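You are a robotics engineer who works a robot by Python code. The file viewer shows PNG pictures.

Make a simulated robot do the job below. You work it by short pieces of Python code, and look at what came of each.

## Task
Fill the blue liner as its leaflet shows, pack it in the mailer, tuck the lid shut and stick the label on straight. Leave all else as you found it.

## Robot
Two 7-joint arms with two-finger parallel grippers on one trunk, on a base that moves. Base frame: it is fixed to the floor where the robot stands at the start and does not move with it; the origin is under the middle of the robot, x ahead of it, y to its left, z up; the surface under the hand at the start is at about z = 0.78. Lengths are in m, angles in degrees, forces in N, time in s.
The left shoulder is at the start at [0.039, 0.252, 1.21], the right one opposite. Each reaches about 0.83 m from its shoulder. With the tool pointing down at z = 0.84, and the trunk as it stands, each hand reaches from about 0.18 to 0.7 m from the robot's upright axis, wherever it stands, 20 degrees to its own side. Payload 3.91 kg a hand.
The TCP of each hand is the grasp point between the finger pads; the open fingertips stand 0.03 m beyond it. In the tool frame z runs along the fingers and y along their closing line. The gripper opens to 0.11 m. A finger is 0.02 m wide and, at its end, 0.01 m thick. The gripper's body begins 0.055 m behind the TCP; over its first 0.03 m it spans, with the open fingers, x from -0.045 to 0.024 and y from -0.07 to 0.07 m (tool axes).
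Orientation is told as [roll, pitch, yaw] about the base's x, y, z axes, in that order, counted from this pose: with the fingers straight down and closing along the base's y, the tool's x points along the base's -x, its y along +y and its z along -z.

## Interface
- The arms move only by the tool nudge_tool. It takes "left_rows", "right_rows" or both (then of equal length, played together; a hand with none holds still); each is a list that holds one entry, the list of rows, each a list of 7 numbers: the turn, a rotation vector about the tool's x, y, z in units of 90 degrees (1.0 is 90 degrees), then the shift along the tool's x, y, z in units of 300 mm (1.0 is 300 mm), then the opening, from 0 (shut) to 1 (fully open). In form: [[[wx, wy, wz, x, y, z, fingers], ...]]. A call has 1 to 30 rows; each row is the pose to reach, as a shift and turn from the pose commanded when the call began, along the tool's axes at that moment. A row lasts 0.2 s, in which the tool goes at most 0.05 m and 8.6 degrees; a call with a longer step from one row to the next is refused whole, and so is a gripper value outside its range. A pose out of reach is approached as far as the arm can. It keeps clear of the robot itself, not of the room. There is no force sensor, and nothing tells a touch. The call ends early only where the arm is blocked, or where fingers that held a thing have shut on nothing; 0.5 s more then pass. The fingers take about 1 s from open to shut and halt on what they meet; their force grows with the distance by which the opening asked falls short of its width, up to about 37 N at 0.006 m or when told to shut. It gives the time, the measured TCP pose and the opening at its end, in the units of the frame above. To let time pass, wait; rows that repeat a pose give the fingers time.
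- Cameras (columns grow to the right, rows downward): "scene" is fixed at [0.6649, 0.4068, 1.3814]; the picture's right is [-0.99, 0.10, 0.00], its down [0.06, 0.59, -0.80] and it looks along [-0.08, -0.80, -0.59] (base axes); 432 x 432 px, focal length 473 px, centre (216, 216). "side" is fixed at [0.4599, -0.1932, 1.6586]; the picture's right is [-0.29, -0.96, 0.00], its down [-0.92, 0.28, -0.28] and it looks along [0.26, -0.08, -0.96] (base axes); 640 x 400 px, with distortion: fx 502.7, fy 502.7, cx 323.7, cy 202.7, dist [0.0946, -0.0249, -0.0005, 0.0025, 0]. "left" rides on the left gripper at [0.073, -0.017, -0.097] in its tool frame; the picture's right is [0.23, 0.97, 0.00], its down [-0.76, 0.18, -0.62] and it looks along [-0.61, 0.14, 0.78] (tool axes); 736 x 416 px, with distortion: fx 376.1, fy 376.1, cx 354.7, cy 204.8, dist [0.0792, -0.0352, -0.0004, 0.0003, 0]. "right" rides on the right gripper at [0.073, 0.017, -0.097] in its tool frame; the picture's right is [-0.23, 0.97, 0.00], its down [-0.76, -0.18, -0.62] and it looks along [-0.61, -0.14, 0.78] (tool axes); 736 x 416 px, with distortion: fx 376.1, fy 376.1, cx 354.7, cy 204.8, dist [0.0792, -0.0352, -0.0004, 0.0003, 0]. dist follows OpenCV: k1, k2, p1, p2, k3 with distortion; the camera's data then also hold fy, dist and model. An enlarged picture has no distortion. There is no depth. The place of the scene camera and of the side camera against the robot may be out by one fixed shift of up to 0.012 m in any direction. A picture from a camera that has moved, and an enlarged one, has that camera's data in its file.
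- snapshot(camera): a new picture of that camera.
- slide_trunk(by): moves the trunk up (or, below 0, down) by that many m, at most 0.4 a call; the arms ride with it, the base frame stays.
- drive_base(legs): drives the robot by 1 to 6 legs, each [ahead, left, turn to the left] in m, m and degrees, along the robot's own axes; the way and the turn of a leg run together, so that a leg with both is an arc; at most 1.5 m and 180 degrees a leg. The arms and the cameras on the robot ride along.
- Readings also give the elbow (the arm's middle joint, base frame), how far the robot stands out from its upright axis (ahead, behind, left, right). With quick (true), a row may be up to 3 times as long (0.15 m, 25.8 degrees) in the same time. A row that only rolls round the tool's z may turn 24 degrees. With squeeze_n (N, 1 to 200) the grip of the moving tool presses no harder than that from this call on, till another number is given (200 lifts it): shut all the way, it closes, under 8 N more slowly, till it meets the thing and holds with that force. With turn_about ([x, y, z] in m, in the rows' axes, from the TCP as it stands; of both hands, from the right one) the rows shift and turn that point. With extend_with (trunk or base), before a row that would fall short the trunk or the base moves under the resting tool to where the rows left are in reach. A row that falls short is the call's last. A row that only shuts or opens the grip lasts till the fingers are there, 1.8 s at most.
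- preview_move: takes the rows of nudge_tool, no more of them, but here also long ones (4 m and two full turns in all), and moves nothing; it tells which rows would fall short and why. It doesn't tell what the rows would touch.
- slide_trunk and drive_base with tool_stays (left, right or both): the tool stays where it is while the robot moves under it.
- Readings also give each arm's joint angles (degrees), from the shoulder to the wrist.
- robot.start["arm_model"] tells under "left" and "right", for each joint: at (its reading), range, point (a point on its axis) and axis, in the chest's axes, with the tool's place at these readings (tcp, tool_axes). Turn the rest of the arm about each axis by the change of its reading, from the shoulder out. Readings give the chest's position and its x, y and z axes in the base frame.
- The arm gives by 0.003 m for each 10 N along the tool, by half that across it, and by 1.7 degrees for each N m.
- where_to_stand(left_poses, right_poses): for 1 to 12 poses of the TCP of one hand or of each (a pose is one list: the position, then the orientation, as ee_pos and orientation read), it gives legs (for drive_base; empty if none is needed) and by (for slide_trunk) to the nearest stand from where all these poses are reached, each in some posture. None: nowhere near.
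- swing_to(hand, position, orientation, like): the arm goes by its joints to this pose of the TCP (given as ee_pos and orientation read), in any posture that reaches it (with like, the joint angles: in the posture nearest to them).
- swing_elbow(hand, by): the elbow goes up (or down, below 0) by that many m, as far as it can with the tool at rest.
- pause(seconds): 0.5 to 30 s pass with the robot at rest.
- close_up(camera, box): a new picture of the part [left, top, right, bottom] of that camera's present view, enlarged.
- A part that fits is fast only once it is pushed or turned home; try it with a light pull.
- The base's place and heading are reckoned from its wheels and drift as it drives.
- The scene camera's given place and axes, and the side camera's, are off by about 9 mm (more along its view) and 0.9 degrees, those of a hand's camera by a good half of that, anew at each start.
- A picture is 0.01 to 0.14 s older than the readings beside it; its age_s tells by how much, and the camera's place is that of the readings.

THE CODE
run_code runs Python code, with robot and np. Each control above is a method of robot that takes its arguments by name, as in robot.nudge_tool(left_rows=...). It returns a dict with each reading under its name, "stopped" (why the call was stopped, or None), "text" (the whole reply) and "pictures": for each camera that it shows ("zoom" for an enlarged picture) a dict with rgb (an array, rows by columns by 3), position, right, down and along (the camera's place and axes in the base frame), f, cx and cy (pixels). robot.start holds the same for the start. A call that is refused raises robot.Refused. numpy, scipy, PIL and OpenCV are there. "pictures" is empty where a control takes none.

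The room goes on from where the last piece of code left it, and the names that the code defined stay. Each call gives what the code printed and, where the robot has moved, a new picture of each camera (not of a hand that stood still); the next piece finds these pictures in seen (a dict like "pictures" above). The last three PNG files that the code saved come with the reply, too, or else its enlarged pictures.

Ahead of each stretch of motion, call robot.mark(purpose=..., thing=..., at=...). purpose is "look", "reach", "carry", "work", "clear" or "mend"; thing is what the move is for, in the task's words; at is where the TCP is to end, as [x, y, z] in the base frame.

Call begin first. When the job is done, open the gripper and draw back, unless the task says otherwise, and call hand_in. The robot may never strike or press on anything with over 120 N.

Request:
begin()

```text
The code runs in /workdir/runs/start0.
t: 0.0
left_ee_pos: [0.4295, 0.0517, 1.0239]
left_orientation: [0.0, 0.1, 0.1]
left_grip_width: 0.11
left_joint angles: [124.4, 20.2, -108.4, 104.8, -77.9, 74.3, -99.4]
left_elbow: [0.3501, 0.3388, 1.2904]
right_ee_pos: [0.38, -0.2948, 1.0247]
right_orientation: [0.0, 0.0, 0.0]
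right_grip_width: 0.1101
right_joint angles: [-16.5, 138.3, 19.5, 126.2, -67.7, 49.7, -128.9]
right_elbow: [0.2092, -0.4675, 1.4062]
trunk travel left (down, up): [-0.466, 0.049]
robot x, y, heading: [0.002, -0.0034, 0.1]
stands out: [0.474, 0.28, 0.406, 0.545]
chest position: [0.0201, 0.0007, 1.2169]
chest axes: [[0.9512, 0.0, -0.3085], [0.0, 1.0, 0.0], [0.3085, 0.0, 0.9512]]
at 0 s; pictures: scene, right, left, side
```

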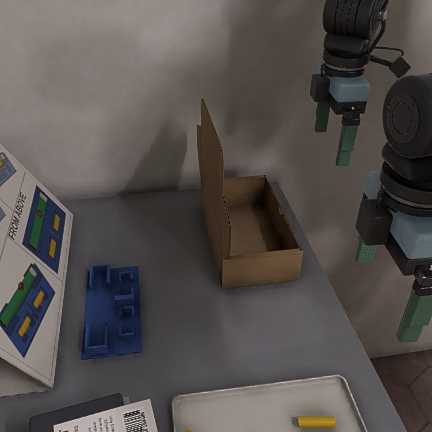

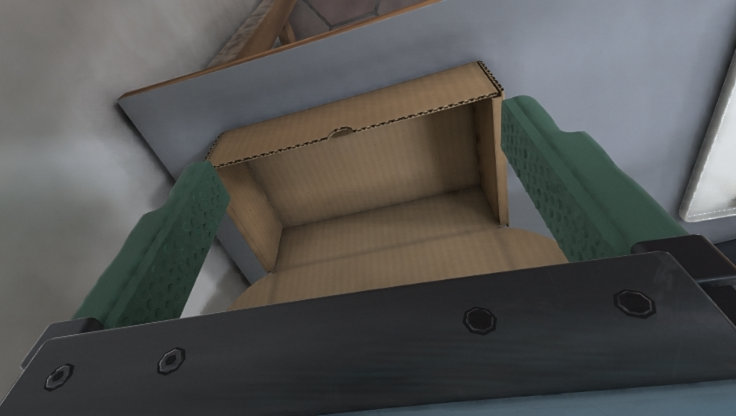

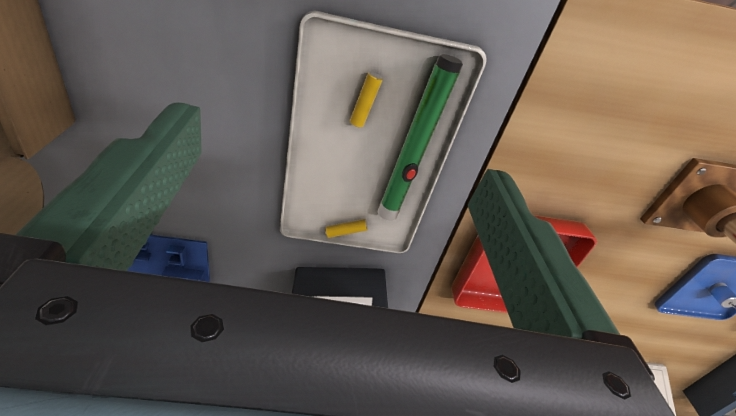

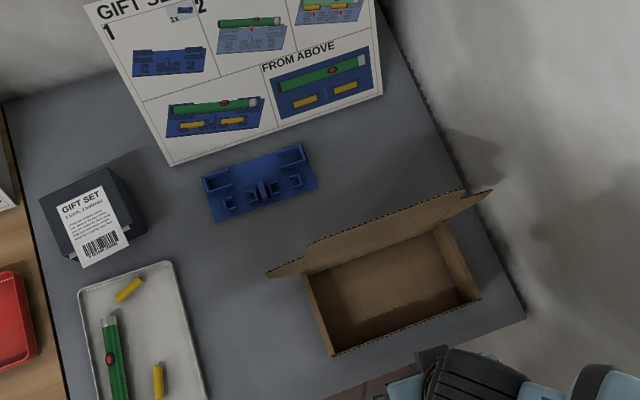

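```python
import pickle, json
from PIL import Image
print(robot.start.keys())
print(robot.start['arm_model'])
for k,v in robot.start['pictures'].items():
    print(k,{a:b for a,b in v.items() if a!='rgb'})
def cu(cam,box,name):
    r=robot.close_up(camera=cam,box=box)
    p=r['pictures']['zoom']
    Image.fromarray(p['rgb']).save(name+'.png')
    print(name,p['rgb'].shape,{a:b for a,b in p.items() if a!='rgb'})
    return p
z1=cu('side',[80,0,240,120],'z1')
z2=cu('side',[230,0,390,120],'z2')
z3=cu('side',[190,125,330,230],'z3')
```

```text
dict_keys(['stopped', 'text', 't', 'left_ee_pos', 'left_orientation', 'left_grip_width', 'left_joint angles', 'left_elbow', 'right_ee_pos', 'right_orientation', 'right_grip_width', 'right_joint angles', 'right_elbow', 'trunk travel left (down, up)', 'robot x, y, heading', 'stands out', 'chest position', 'chest axes', 'pictures', 'arm_model'])
{'left': {'at': [124.36, 20.22, -108.39, 104.84, -77.91, 74.28, -99.45], 'range': [[-66.0, 170.0], [-23.0, 147.0], [-147.0, 147.0], [2.0, 144.0], [-164.0, 164.0], [-115.0, 115.0], [-172.0, 172.0]], 'point': [[0.02, 0.182, 0.0], [0.02, 0.252, 0.0], [0.0973, 0.2865, 0.0529], [0.2913, 0.3403, 0.174], [0.3403, 0.2502, 0.1683], [0.3895, 0.0518, 0.1248], [0.4065, 0.0518, 0.0724]], 'axis': [[0.0, -1.0, 0.0], [-0.5644, 0.0, 0.8255], [-0.7746, -0.3456, -0.5297], [0.4456, 0.296, -0.8449], [-0.2353, 0.9493, 0.2085], [0.9379, 0.1656, 0.3048], [-0.3091, 0.0, 0.951]], 'slides': [False, False, False, False, False, False, False], 'tcp': [0.4482, 0.0518, -0.0559], 'tool_axes': [[-0.951, -0.0014, -0.3091], [-0.0013, 1.0, -0.0005], [0.3091, 0.0, -0.951]]}, 'right': {'at': [-16.46, 138.3, 19.52, 126.17, -67.71, 49.73, -128.9], 'range': [[-66.0, 170.0], [-23.0, 147.0], [-147.0, 147.0], [2.0, 144.0], [-164.0, 164.0],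 [-115.0, 115.0], [-172.0, 172.0]], 'point': [[0.02, -0.182, 0.0], [0.02, -0.252, 0.0], [0.0411, -0.3184, 0.0715], [0.1194, -0.4659, 0.2367], [0.2061, -0.4192, 0.2073], [0.3431, -0.2951, 0.1099], [0.3601, -0.2951, 0.0576]], 'axis': [[0.0, -1.0, 0.0], [-0.959, 0.0, 0.2833], [0.2115, -0.6652, 0.7161], [-0.1429, 0.7037, 0.6959], [0.6557, 0.594, -0.4661], [-0.7402, 0.6275, -0.2415], [0.3101, -0.0001, -0.9507]], 'slides': [False, False, False, False, False, False, False], 'tcp': [0.402, -0.2951, -0.0707], 'tool_axes': [[-0.9507, -0.0006, -0.3101], [-0.0005, 1.0, -0.0003], [0.3101, -0.0001, -0.9507]]}}
scene {'position': array([0.6649, 0.4068, 1.3814]), 'right': array([-0.9946,  0.104 ,  0.    ]), 'down': array([ 0.0617,  0.5903, -0.8048]), 'along': array([-0.0837, -0.8004, -0.5935]), 'f': 473.1, 'cx': 216.0, 'cy': 216.0, 'age_s': 0.101}
right {'position': array([ 0.307 , -0.2776,  1.1223]), 'right': array([ 2.268e-01,  9.740e-01, -4.000e-04]), 'down': array([ 0.7608, -0.1769,  0.6244]), 'along': array([ 0.608 , -0.1418, -0.7811]), 'f': 376.1, 'cx': 354.7, 'cy': 204.8, 'fy': 376.1, 'dist': array([ 0.0792, -0.0352, -0.0004,  0.0003,  0.    ]), 'model': 'radial', 'age_s': 0.031}
left {'position': array([0.3578, 0.0329, 1.1227]), 'right': array([-2.302e-01,  9.731e-01, -1.000e-04]), 'down': array([0.7607, 0.18  , 0.6236]), 'along': array([ 0.6069,  0.1435, -0.7817]), 'f': 376.1, 'cx': 354.7, 'cy': 204.8, 'fy': 376.1, 'dist': array([ 0.0792, -0.0352, -0.0004,  0.0003,  0.    ]), 'model': 'radial', 'age_s': 0.038}
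side {'position': array([ 0.4599, -0.1932,  1.6586]), 'right': array([-0.2873, -0.9578,  0.    ]), 'down': array([-0.9206,  0.2762, -0.2762]), 'along': array([ 0.2645, -0.0794, -0.9611]), 'f': 502.7, 'cx': 323.7, 'cy': 202.7, 'fy': 502.7, 'dist': array([ 0.0946, -0.0249, -0.0005,  0.0025,  0.    ]), 'model': 'radial', 'age_s': 0.085}
z1 (397, 640, 3) {'position': array([ 0.4599, -0.1932,  1.6586]), 'right': array([-0.2873, -0.9578,  0.    ]), 'down': array([-0.9206,  0.2762, -0.2762]), 'along': array([ 0.2645, -0.0794, -0.9611]), 'f': 1684.8, 'cx': 859.3, 'cy': 668.2, 'age_s': 0.085}
z2 (397, 640, 3) {'position': array([ 0.4599, -0.1932,  1.6586]), 'right': array([-0.2873, -0.9578,  0.    ]), 'down': array([-0.9206,  0.2762, -0.2762]), 'along': array([ 0.2645, -0.0794, -0.9611]), 'f': 1698.7, 'cx': 366.1, 'cy': 674.8, 'age_s': 0.085}
z3 (397, 640, 3) {'position': array([ 0.4599, -0.1932,  1.6586]), 'right': array([-0.2873, -0.9578,  0.    ]), 'down': array([-0.9206,  0.2762, -0.2762]), 'along': array([ 0.2645, -0.0794, -0.9611]), 'f': 1903.4, 'cx': 559.8, 'cy': 293.4, 'age_s': 0.085}
at 0 s; pictures: z1.png, z2.png, z3.png
```

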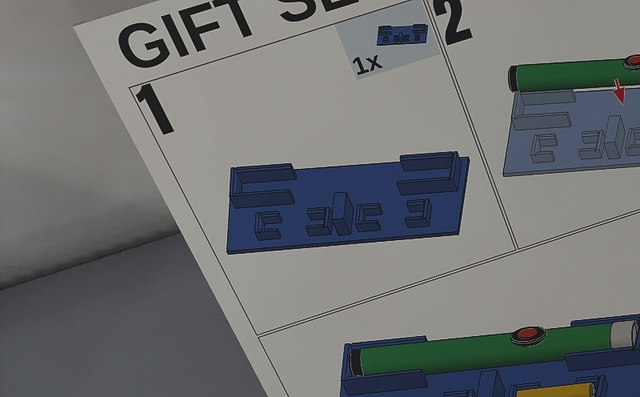

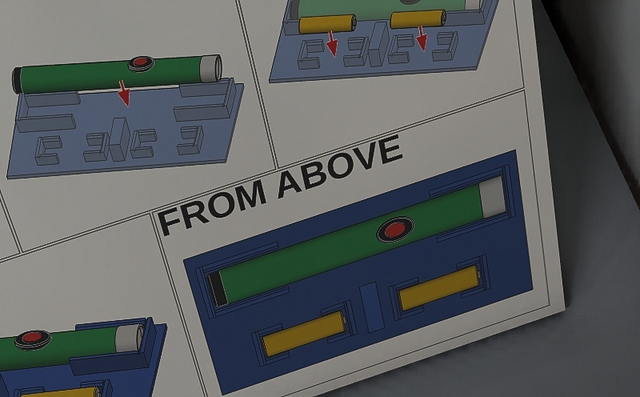

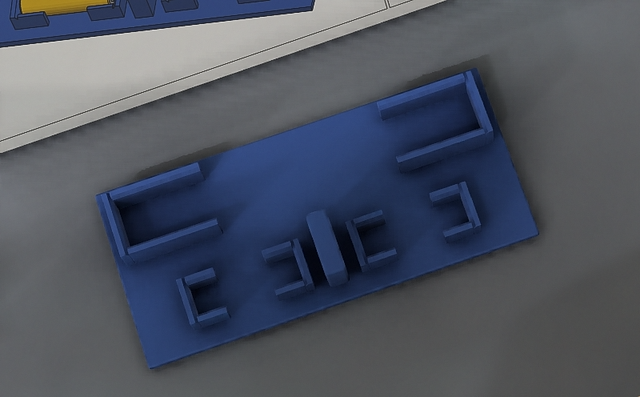

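```python
z4=cu('side',[275,60,375,122],'z1')
z5=cu('side',[160,85,270,150],'z2')
z6=cu('side',[70,255,230,400],'z3')
```

```text
z1 (397, 640, 3) {'position': array([ 0.4599, -0.1932,  1.6586]), 'right': array([-0.2873, -0.9578,  0.    ]), 'down': array([-0.9206,  0.2762, -0.2762]), 'along': array([ 0.2645, -0.0794, -0.9611]), 'f': 3226.9, 'cx': 312.1, 'cy': 910.8, 'age_s': 0.085}
z2 (397, 640, 3) {'position': array([ 0.4599, -0.1932,  1.6586]), 'right': array([-0.2873, -0.9578,  0.    ]), 'down': array([-0.9206,  0.2762, -0.2762]), 'along': array([ 0.2645, -0.0794, -0.9611]), 'f': 2953.6, 'cx': 954.2, 'cy': 695.4, 'age_s': 0.085}
z3 (397, 640, 3) {'position': array([ 0.4599, -0.1932,  1.6586]), 'right': array([-0.2873, -0.9578,  0.    ]), 'down': array([-0.9206,  0.2762, -0.2762]), 'along': array([ 0.2645, -0.0794, -0.9611]), 'f': 1394.2, 'cx': 793.4, 'cy': -142.4, 'age_s': 0.085}
at 0 s; pictures: z1.png, z2.png, z3.png
```

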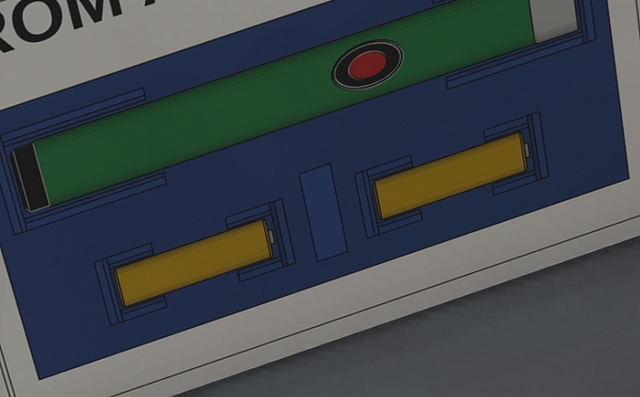

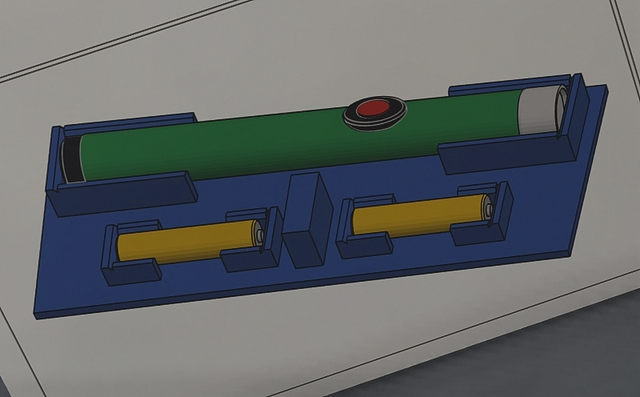

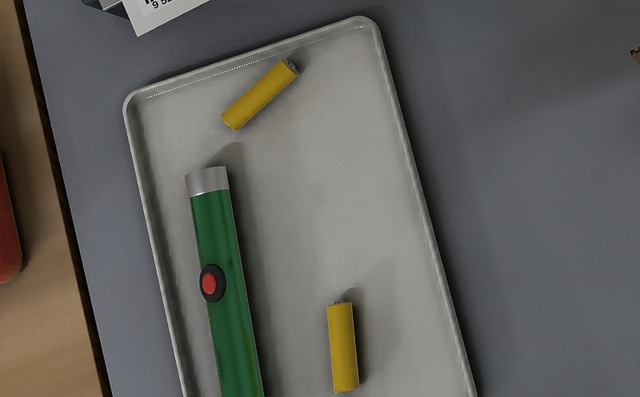

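```python
z7=cu('side',[30,160,170,275],'z1')
z8=cu('side',[255,175,505,365],'z2')
z9=cu('scene',[170,90,330,300],'z3')
```

```text
z1 (397, 640, 3) {'position': array([ 0.4599, -0.1932,  1.6586]), 'right': array([-0.2873, -0.9578,  0.    ]), 'down': array([-0.9206,  0.2762, -0.2762]), 'along': array([ 0.2645, -0.0794, -0.9611]), 'f': 1749.4, 'cx': 1084.5, 'cy': 147.2, 'age_s': 0.085}
z2 (397, 640, 3) {'position': array([ 0.4599, -0.1932,  1.6586]), 'right': array([-0.2873, -0.9578,  0.    ]), 'down': array([-0.9206,  0.2762, -0.2762]), 'along': array([ 0.2645, -0.0794, -0.9611]), 'f': 1058.8, 'cx': 204.0, 'cy': 58.2, 'age_s': 0.085}
z3 (432, 432, 3) {'position': array([0.6649, 0.4068, 1.3814]), 'right': array([-0.9946,  0.104 ,  0.    ]), 'down': array([ 0.0617,  0.5903, -0.8048]), 'along': array([-0.0837, -0.8004, -0.5935]), 'f': 973.2, 'cx': 146.1, 'cy': 259.2, 'age_s': 0.101}
at 0 s; pictures: z1.png, z2.png, z3.png
```

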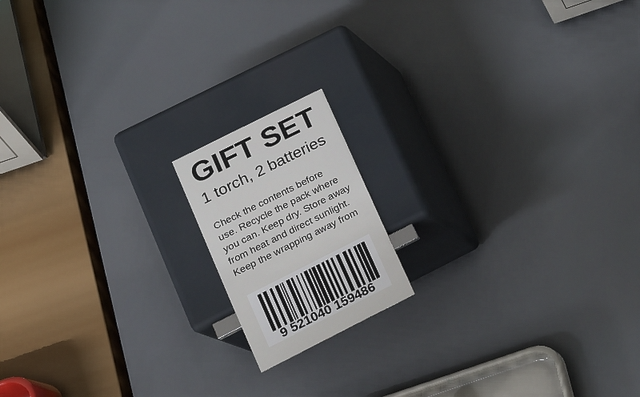

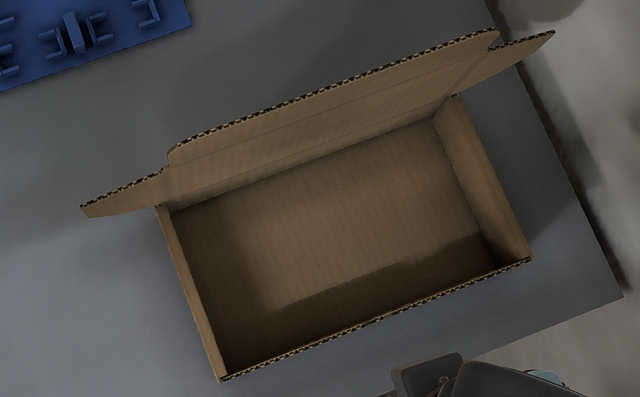

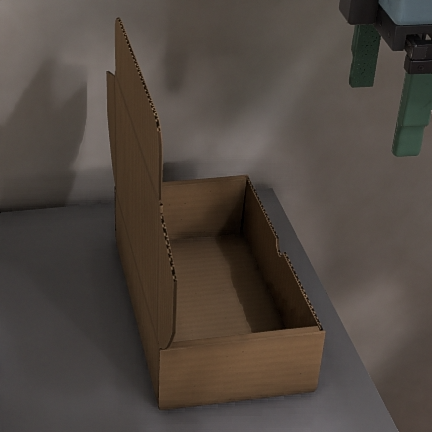

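```python
import cv2
from scipy.spatial.transform import Rotation as Rot
def ray(p,u,v):
    fx=p['f']; fy=p.get('fy',fx)
    if p.get('dist') is not None:
        K=np.array([[fx,0,p['cx']],[0,fy,p['cy']],[0,0,1.]])
        x,y=cv2.undistortPoints(np.array([[[u,v]]],float),K,np.array(p['dist'],float))[0,0]
    else:
        x=(u-p['cx'])/fx; y=(v-p['cy'])/fy
    d=np.array(p['right'])*x+np.array(p['down'])*y+np.array(p['along'])
    return np.array(p['position'],float), d/np.linalg.norm(d)
def onz(p,u,v,z):
    o,d=ray(p,u,v); return o+d*(z-o[2])/d[2]
def proj(p,X):
    X=np.array(X,float)-np.array(p['position'])
    x=X@np.array(p['right']);y=X@np.array(p['down']);z=X@np.array(p['along'])
    x=x/z;y=y/z
    if p.get('dist') is not None:
        k1,k2,p1,p2,k3=p['dist'];r2=x*x+y*y;s=1+k1*r2+k2*r2*r2+k3*r2**3
        x,y=x*s+2*p1*x*y+p2*(r2+2*x*x),y*s+p1*(r2+2*y*y)+2*p2*x*y
    return np.array([p['f']*x+p['cx'],p.get('fy',p['f'])*y+p['cy']]).T
def tri(*obs):
    A=np.zeros((3,3));b=np.zeros(3);rs=[]
    for p,u,v in obs:
        o,d=ray(p,u,v);M=np.eye(3)-np.outer(d,d);A+=M;b+=M@o;rs.append((o,M))
    X=np.linalg.solve(A,b)
    return X,[round(float(np.linalg.norm(M@(X-o))),4) for o,M in rs]
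def cu(cam,box,name,scale=1):
    r=robot.close_up(camera=cam,box=box)
    p=dict(r['pictures']['zoom'])
    if scale!=1:
        p['rgb']=cv2.resize(p['rgb'],None,fx=scale,fy=scale,interpolation=cv2.INTER_CUBIC)
        p['f']*=scale; p['cx']=p['cx']*scale; p['cy']=p['cy']*scale
    g=(255*(p['rgb']/255.)**0.7).astype(np.uint8)
    Image.fromarray(g).save(name+'.png')
    return p
np.set_printoptions(precision=4,suppress=True)
S0=robot.start['pictures']
a1=cu('scene',[185,90,315,300],'z1',2)
a2=cu('side',[255,175,505,365],'z2',2)
a3=cu('right',[190,40,590,320],'z3',1.7)
```

```text
at 0 s; pictures: z1.png, z2.png, z3.png
```

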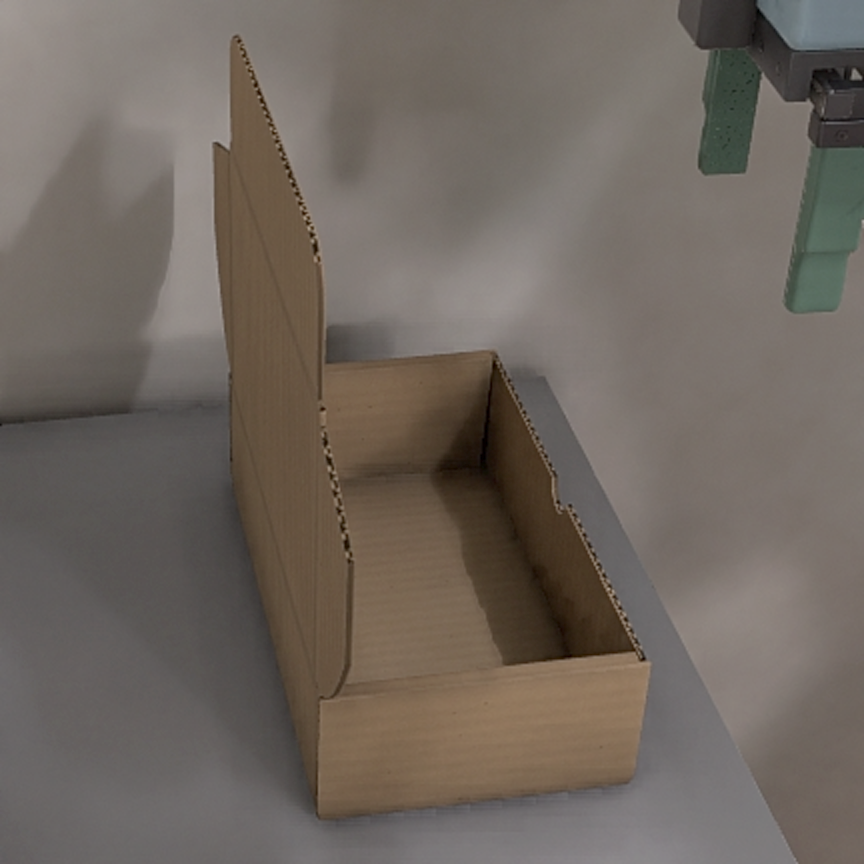

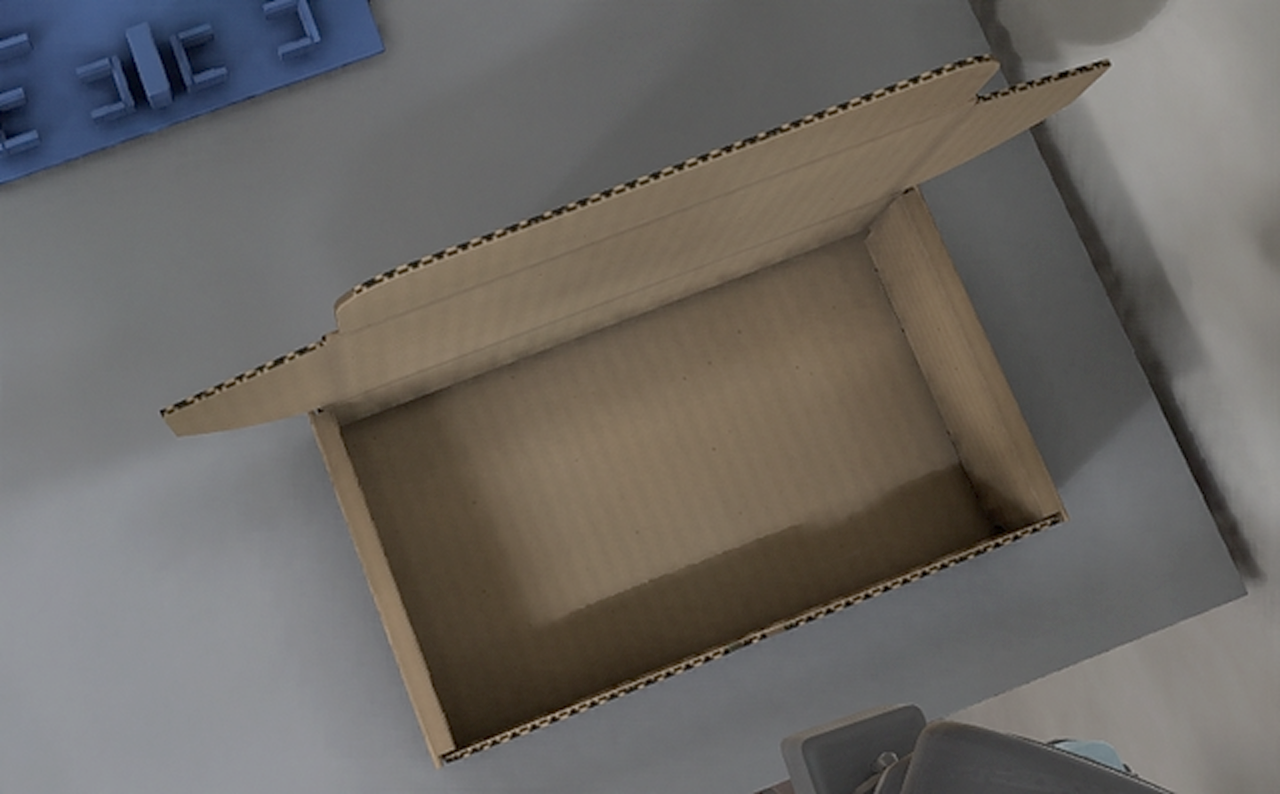

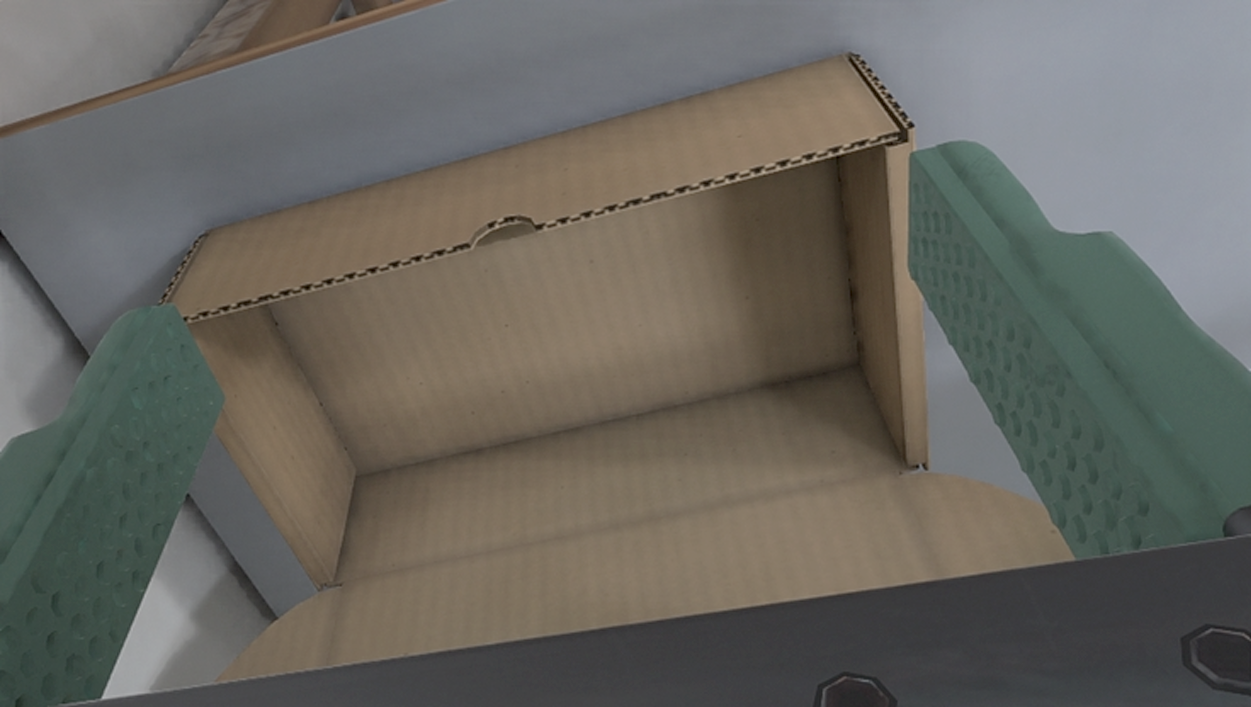

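```python
F={'FLt':[(a1,650,662),(a2,440,767),(a3,913,127)],
'FRt':[(a1,494,351),(a2,1067,518),(a3,158,305)],
'BLt':[(a1,319,699),(a2,309,414),(a3,928,468)],
'BRt':[(a2,917,188),(a3,317,590)],
'FLb':[(a1,633,782),(a3,855,53)],
'Ldust':[(a1,351,558),(a2,162,413)],
'Rdust':[(a1,215,144),(a2,1109,63)],
'Lroot':[(a1,322,428),(a2,325,343)],
'tabcorner':[(a1,545,377),(a2,1247,595),(S0['right'],118,101)],
'inBR':[(a2,866,234),(a3,356,474)],
'inBL':[(a2,342,428),(a3,860,366)],
'tuckL':[(a1,317,262),(a2,355,290)],
'tuckR':[(a1,237,37),(a2,985,58)],
}
for k,v in F.items(): print(k,*tri(*v))
b1=cu('scene',[60,245,180,375],'z1',2)
b2=cu('side',[190,125,330,230],'z2',2)
b3=cu('left',[260,0,510,320],'z3',2)
```

```text
FLt [ 0.4444 -0.1983  0.8441] [0.0053, 0.0029, 0.0048]
FRt [ 0.4607 -0.4577  0.8338] [0.009, 0.0004, 0.0088]
BLt [ 0.5856 -0.1894  0.8434] [0.006, 0.0045, 0.0025]
BRt [ 0.5982 -0.4456  0.8423] [0.0002, 0.0002]
FLb [ 0.4462 -0.1962  0.7751] [0.0044, 0.0044]
Ldust [ 0.5826 -0.1442  0.9523] [0.0034, 0.0034]
Rdust [ 0.6065 -0.494   0.9497] [0.0035, 0.0035]
Lroot [ 0.5865 -0.2026  0.9701] [0.0034, 0.0034]
tabcorner [ 0.411  -0.5406  0.7658] [0.0064, 0.0019, 0.0047]
inBR [ 0.5979 -0.4396  0.7689] [0.0007, 0.0007]
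inBL [ 0.5802 -0.1988  0.7789] [0.0023, 0.0023]
tuckL [ 0.5876 -0.2147  1.0348] [0.0033, 0.0033]
tuckR [ 0.6006 -0.421   1.0365] [0.0027, 0.0027]
at 0 s; pictures: z1.png, z2.png, z3.png
```

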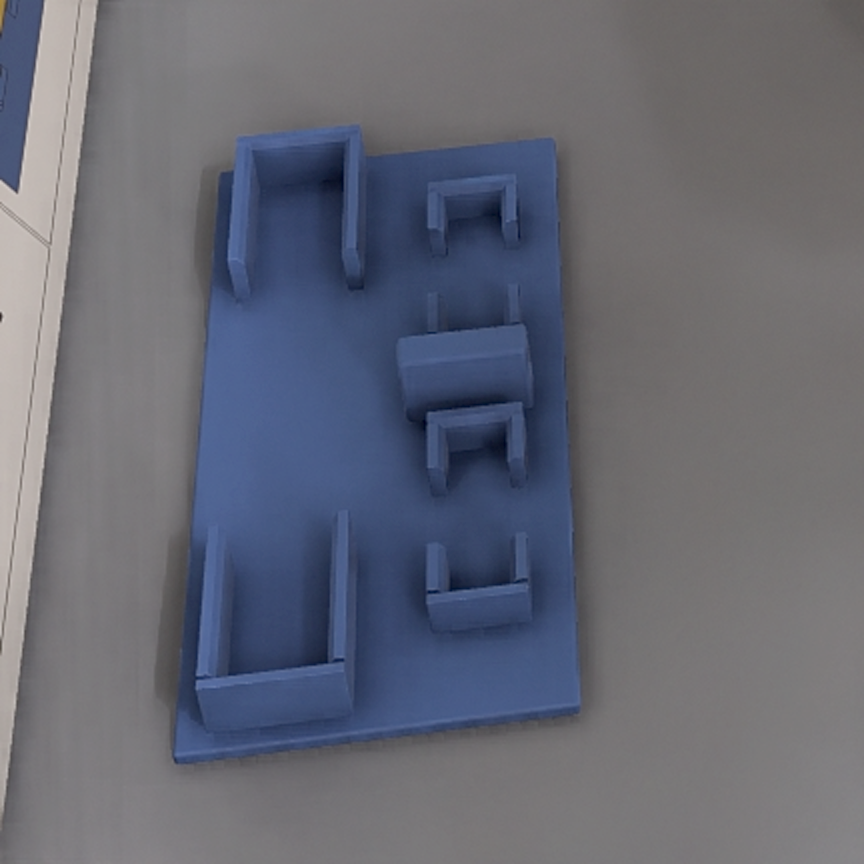

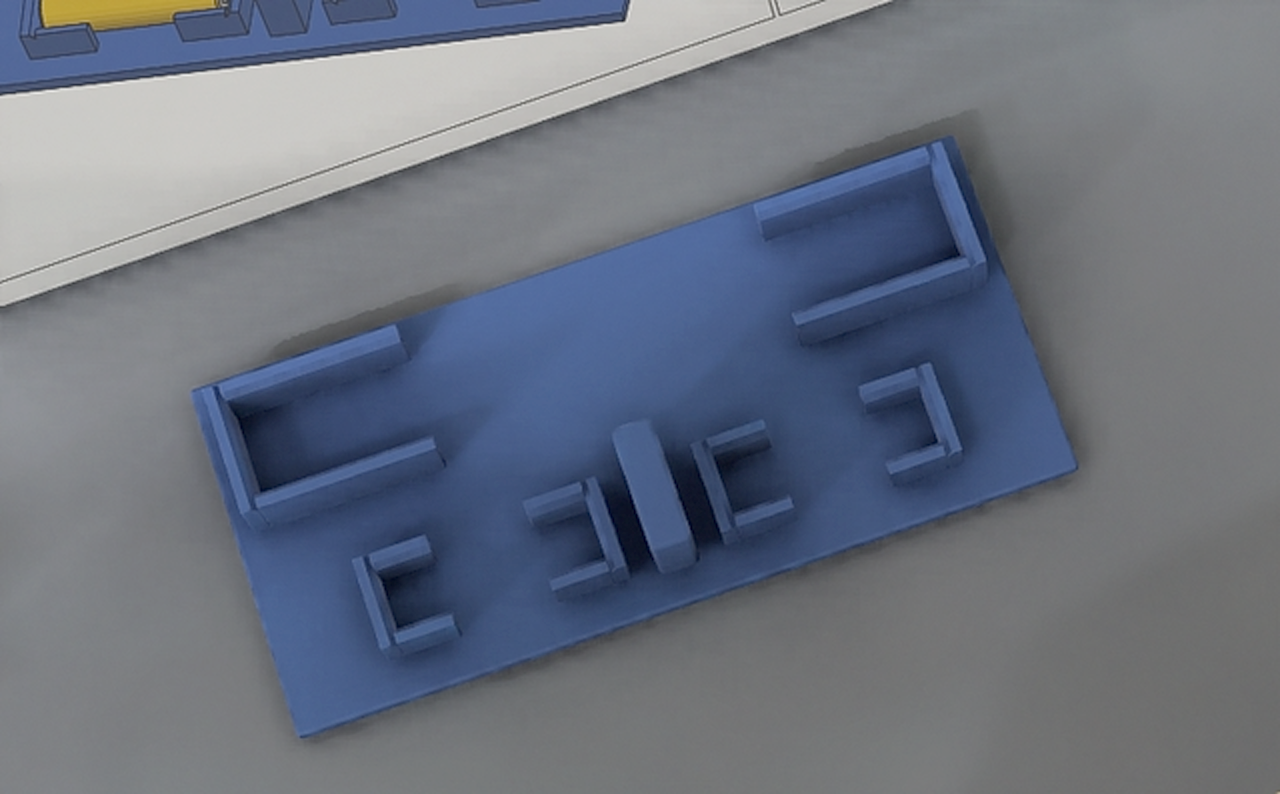

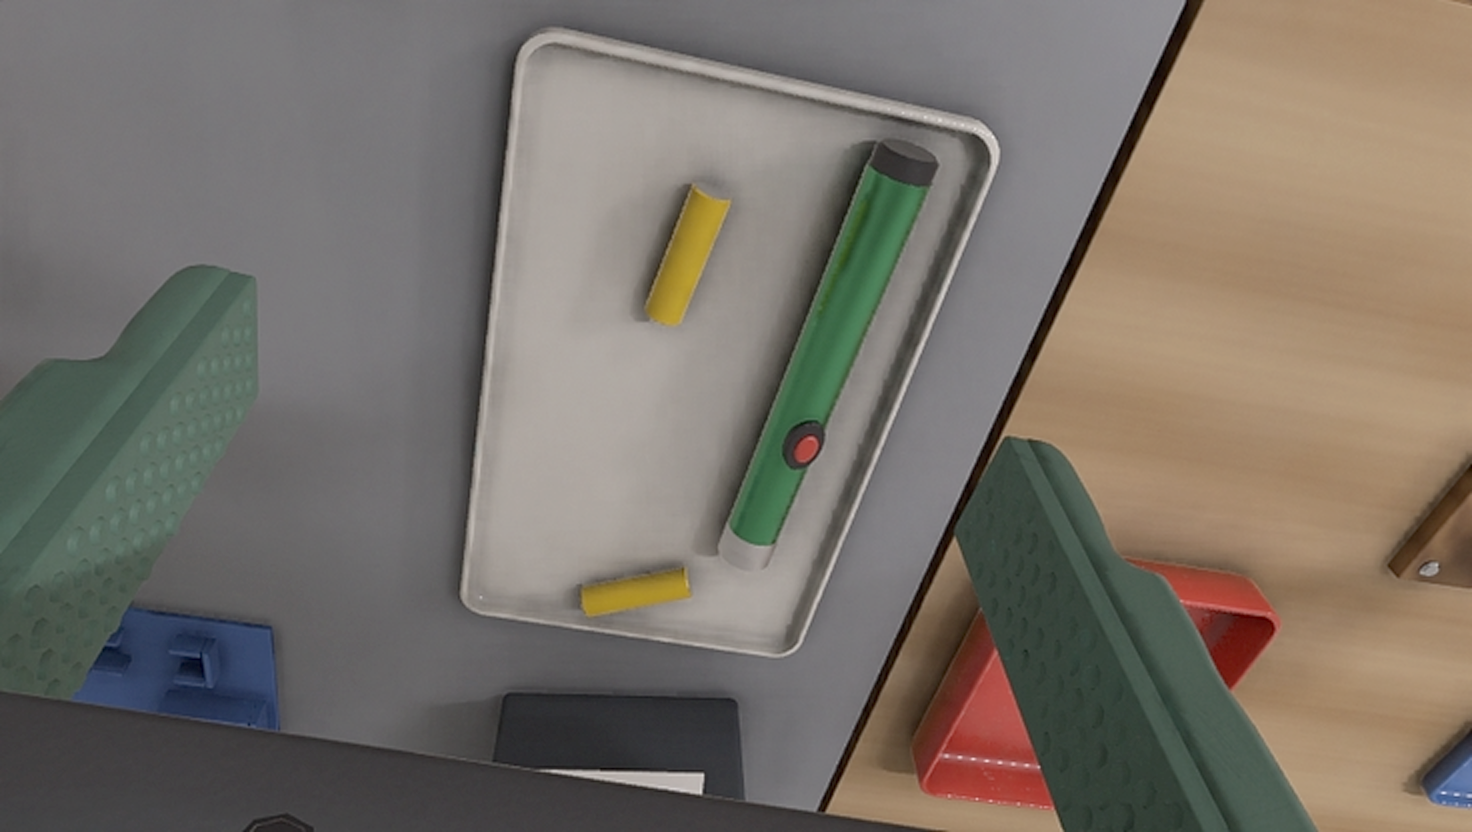

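```python
c1=cu('scene',[300,70,400,175],'z1',2)
c2=cu('scene',[322,220,432,350],'z2',2)
c3=cu('scene',[282,0,432,250],'z3',2)
```

```text
at 0 s; pictures: z1.png, z2.png, z3.png
```

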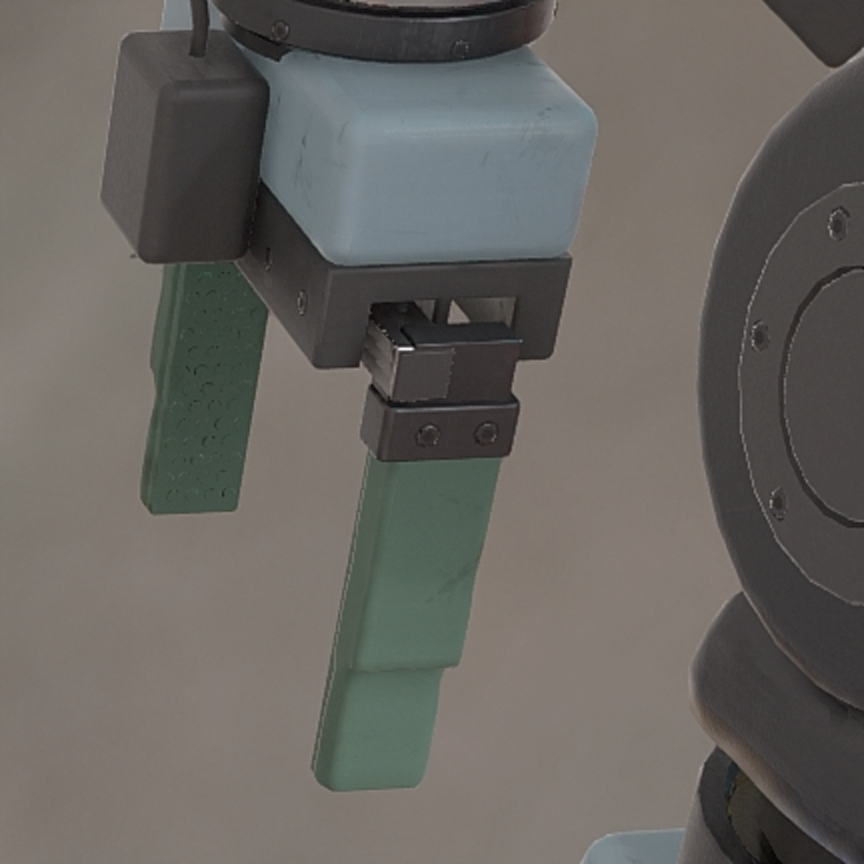

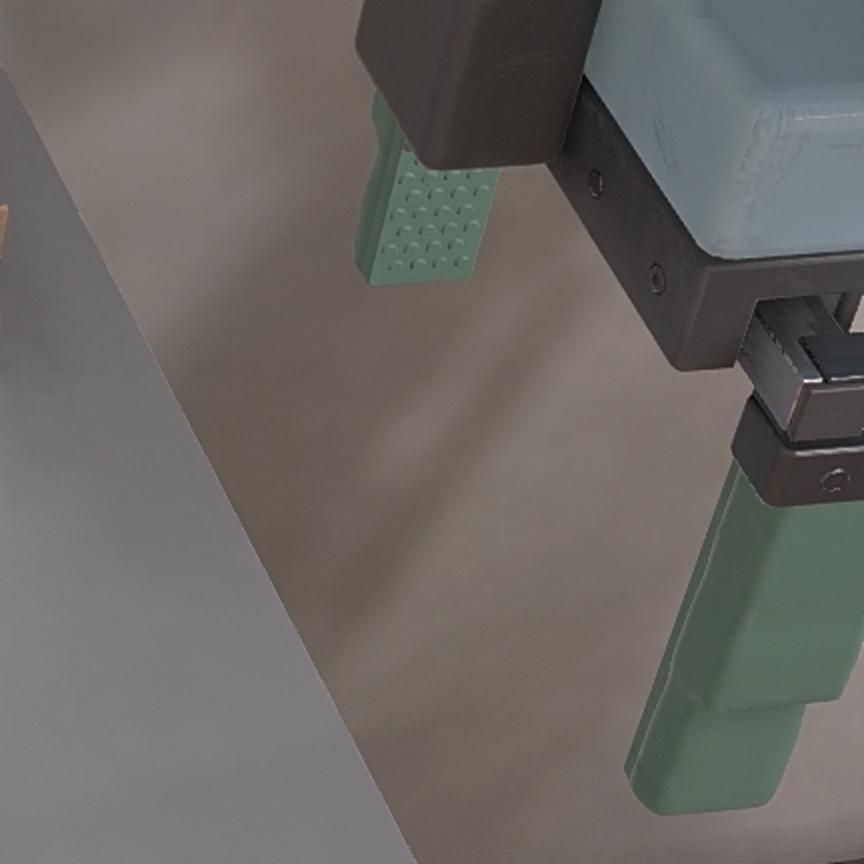

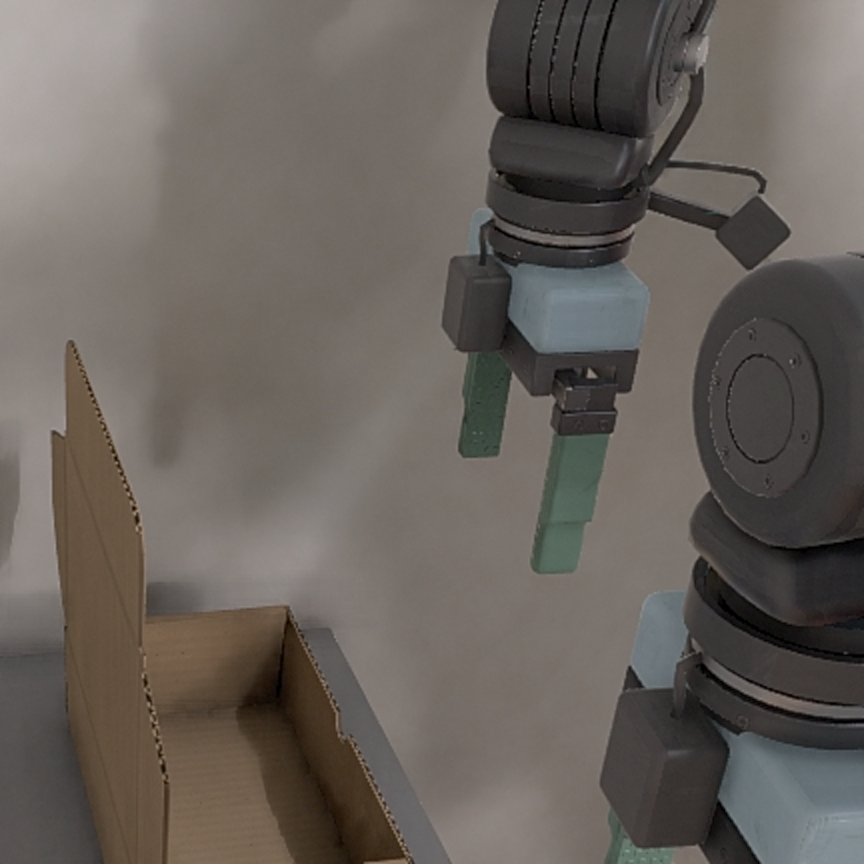

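```python
d1=cu('left',[120,70,560,260],'z1',2)
d2=cu('right',[150,60,570,260],'z2',2)
d3=cu('scene',[20,300,180,432],'z3',2)
```

```text
at 0 s; pictures: z1.png, z2.png, z3.png
```

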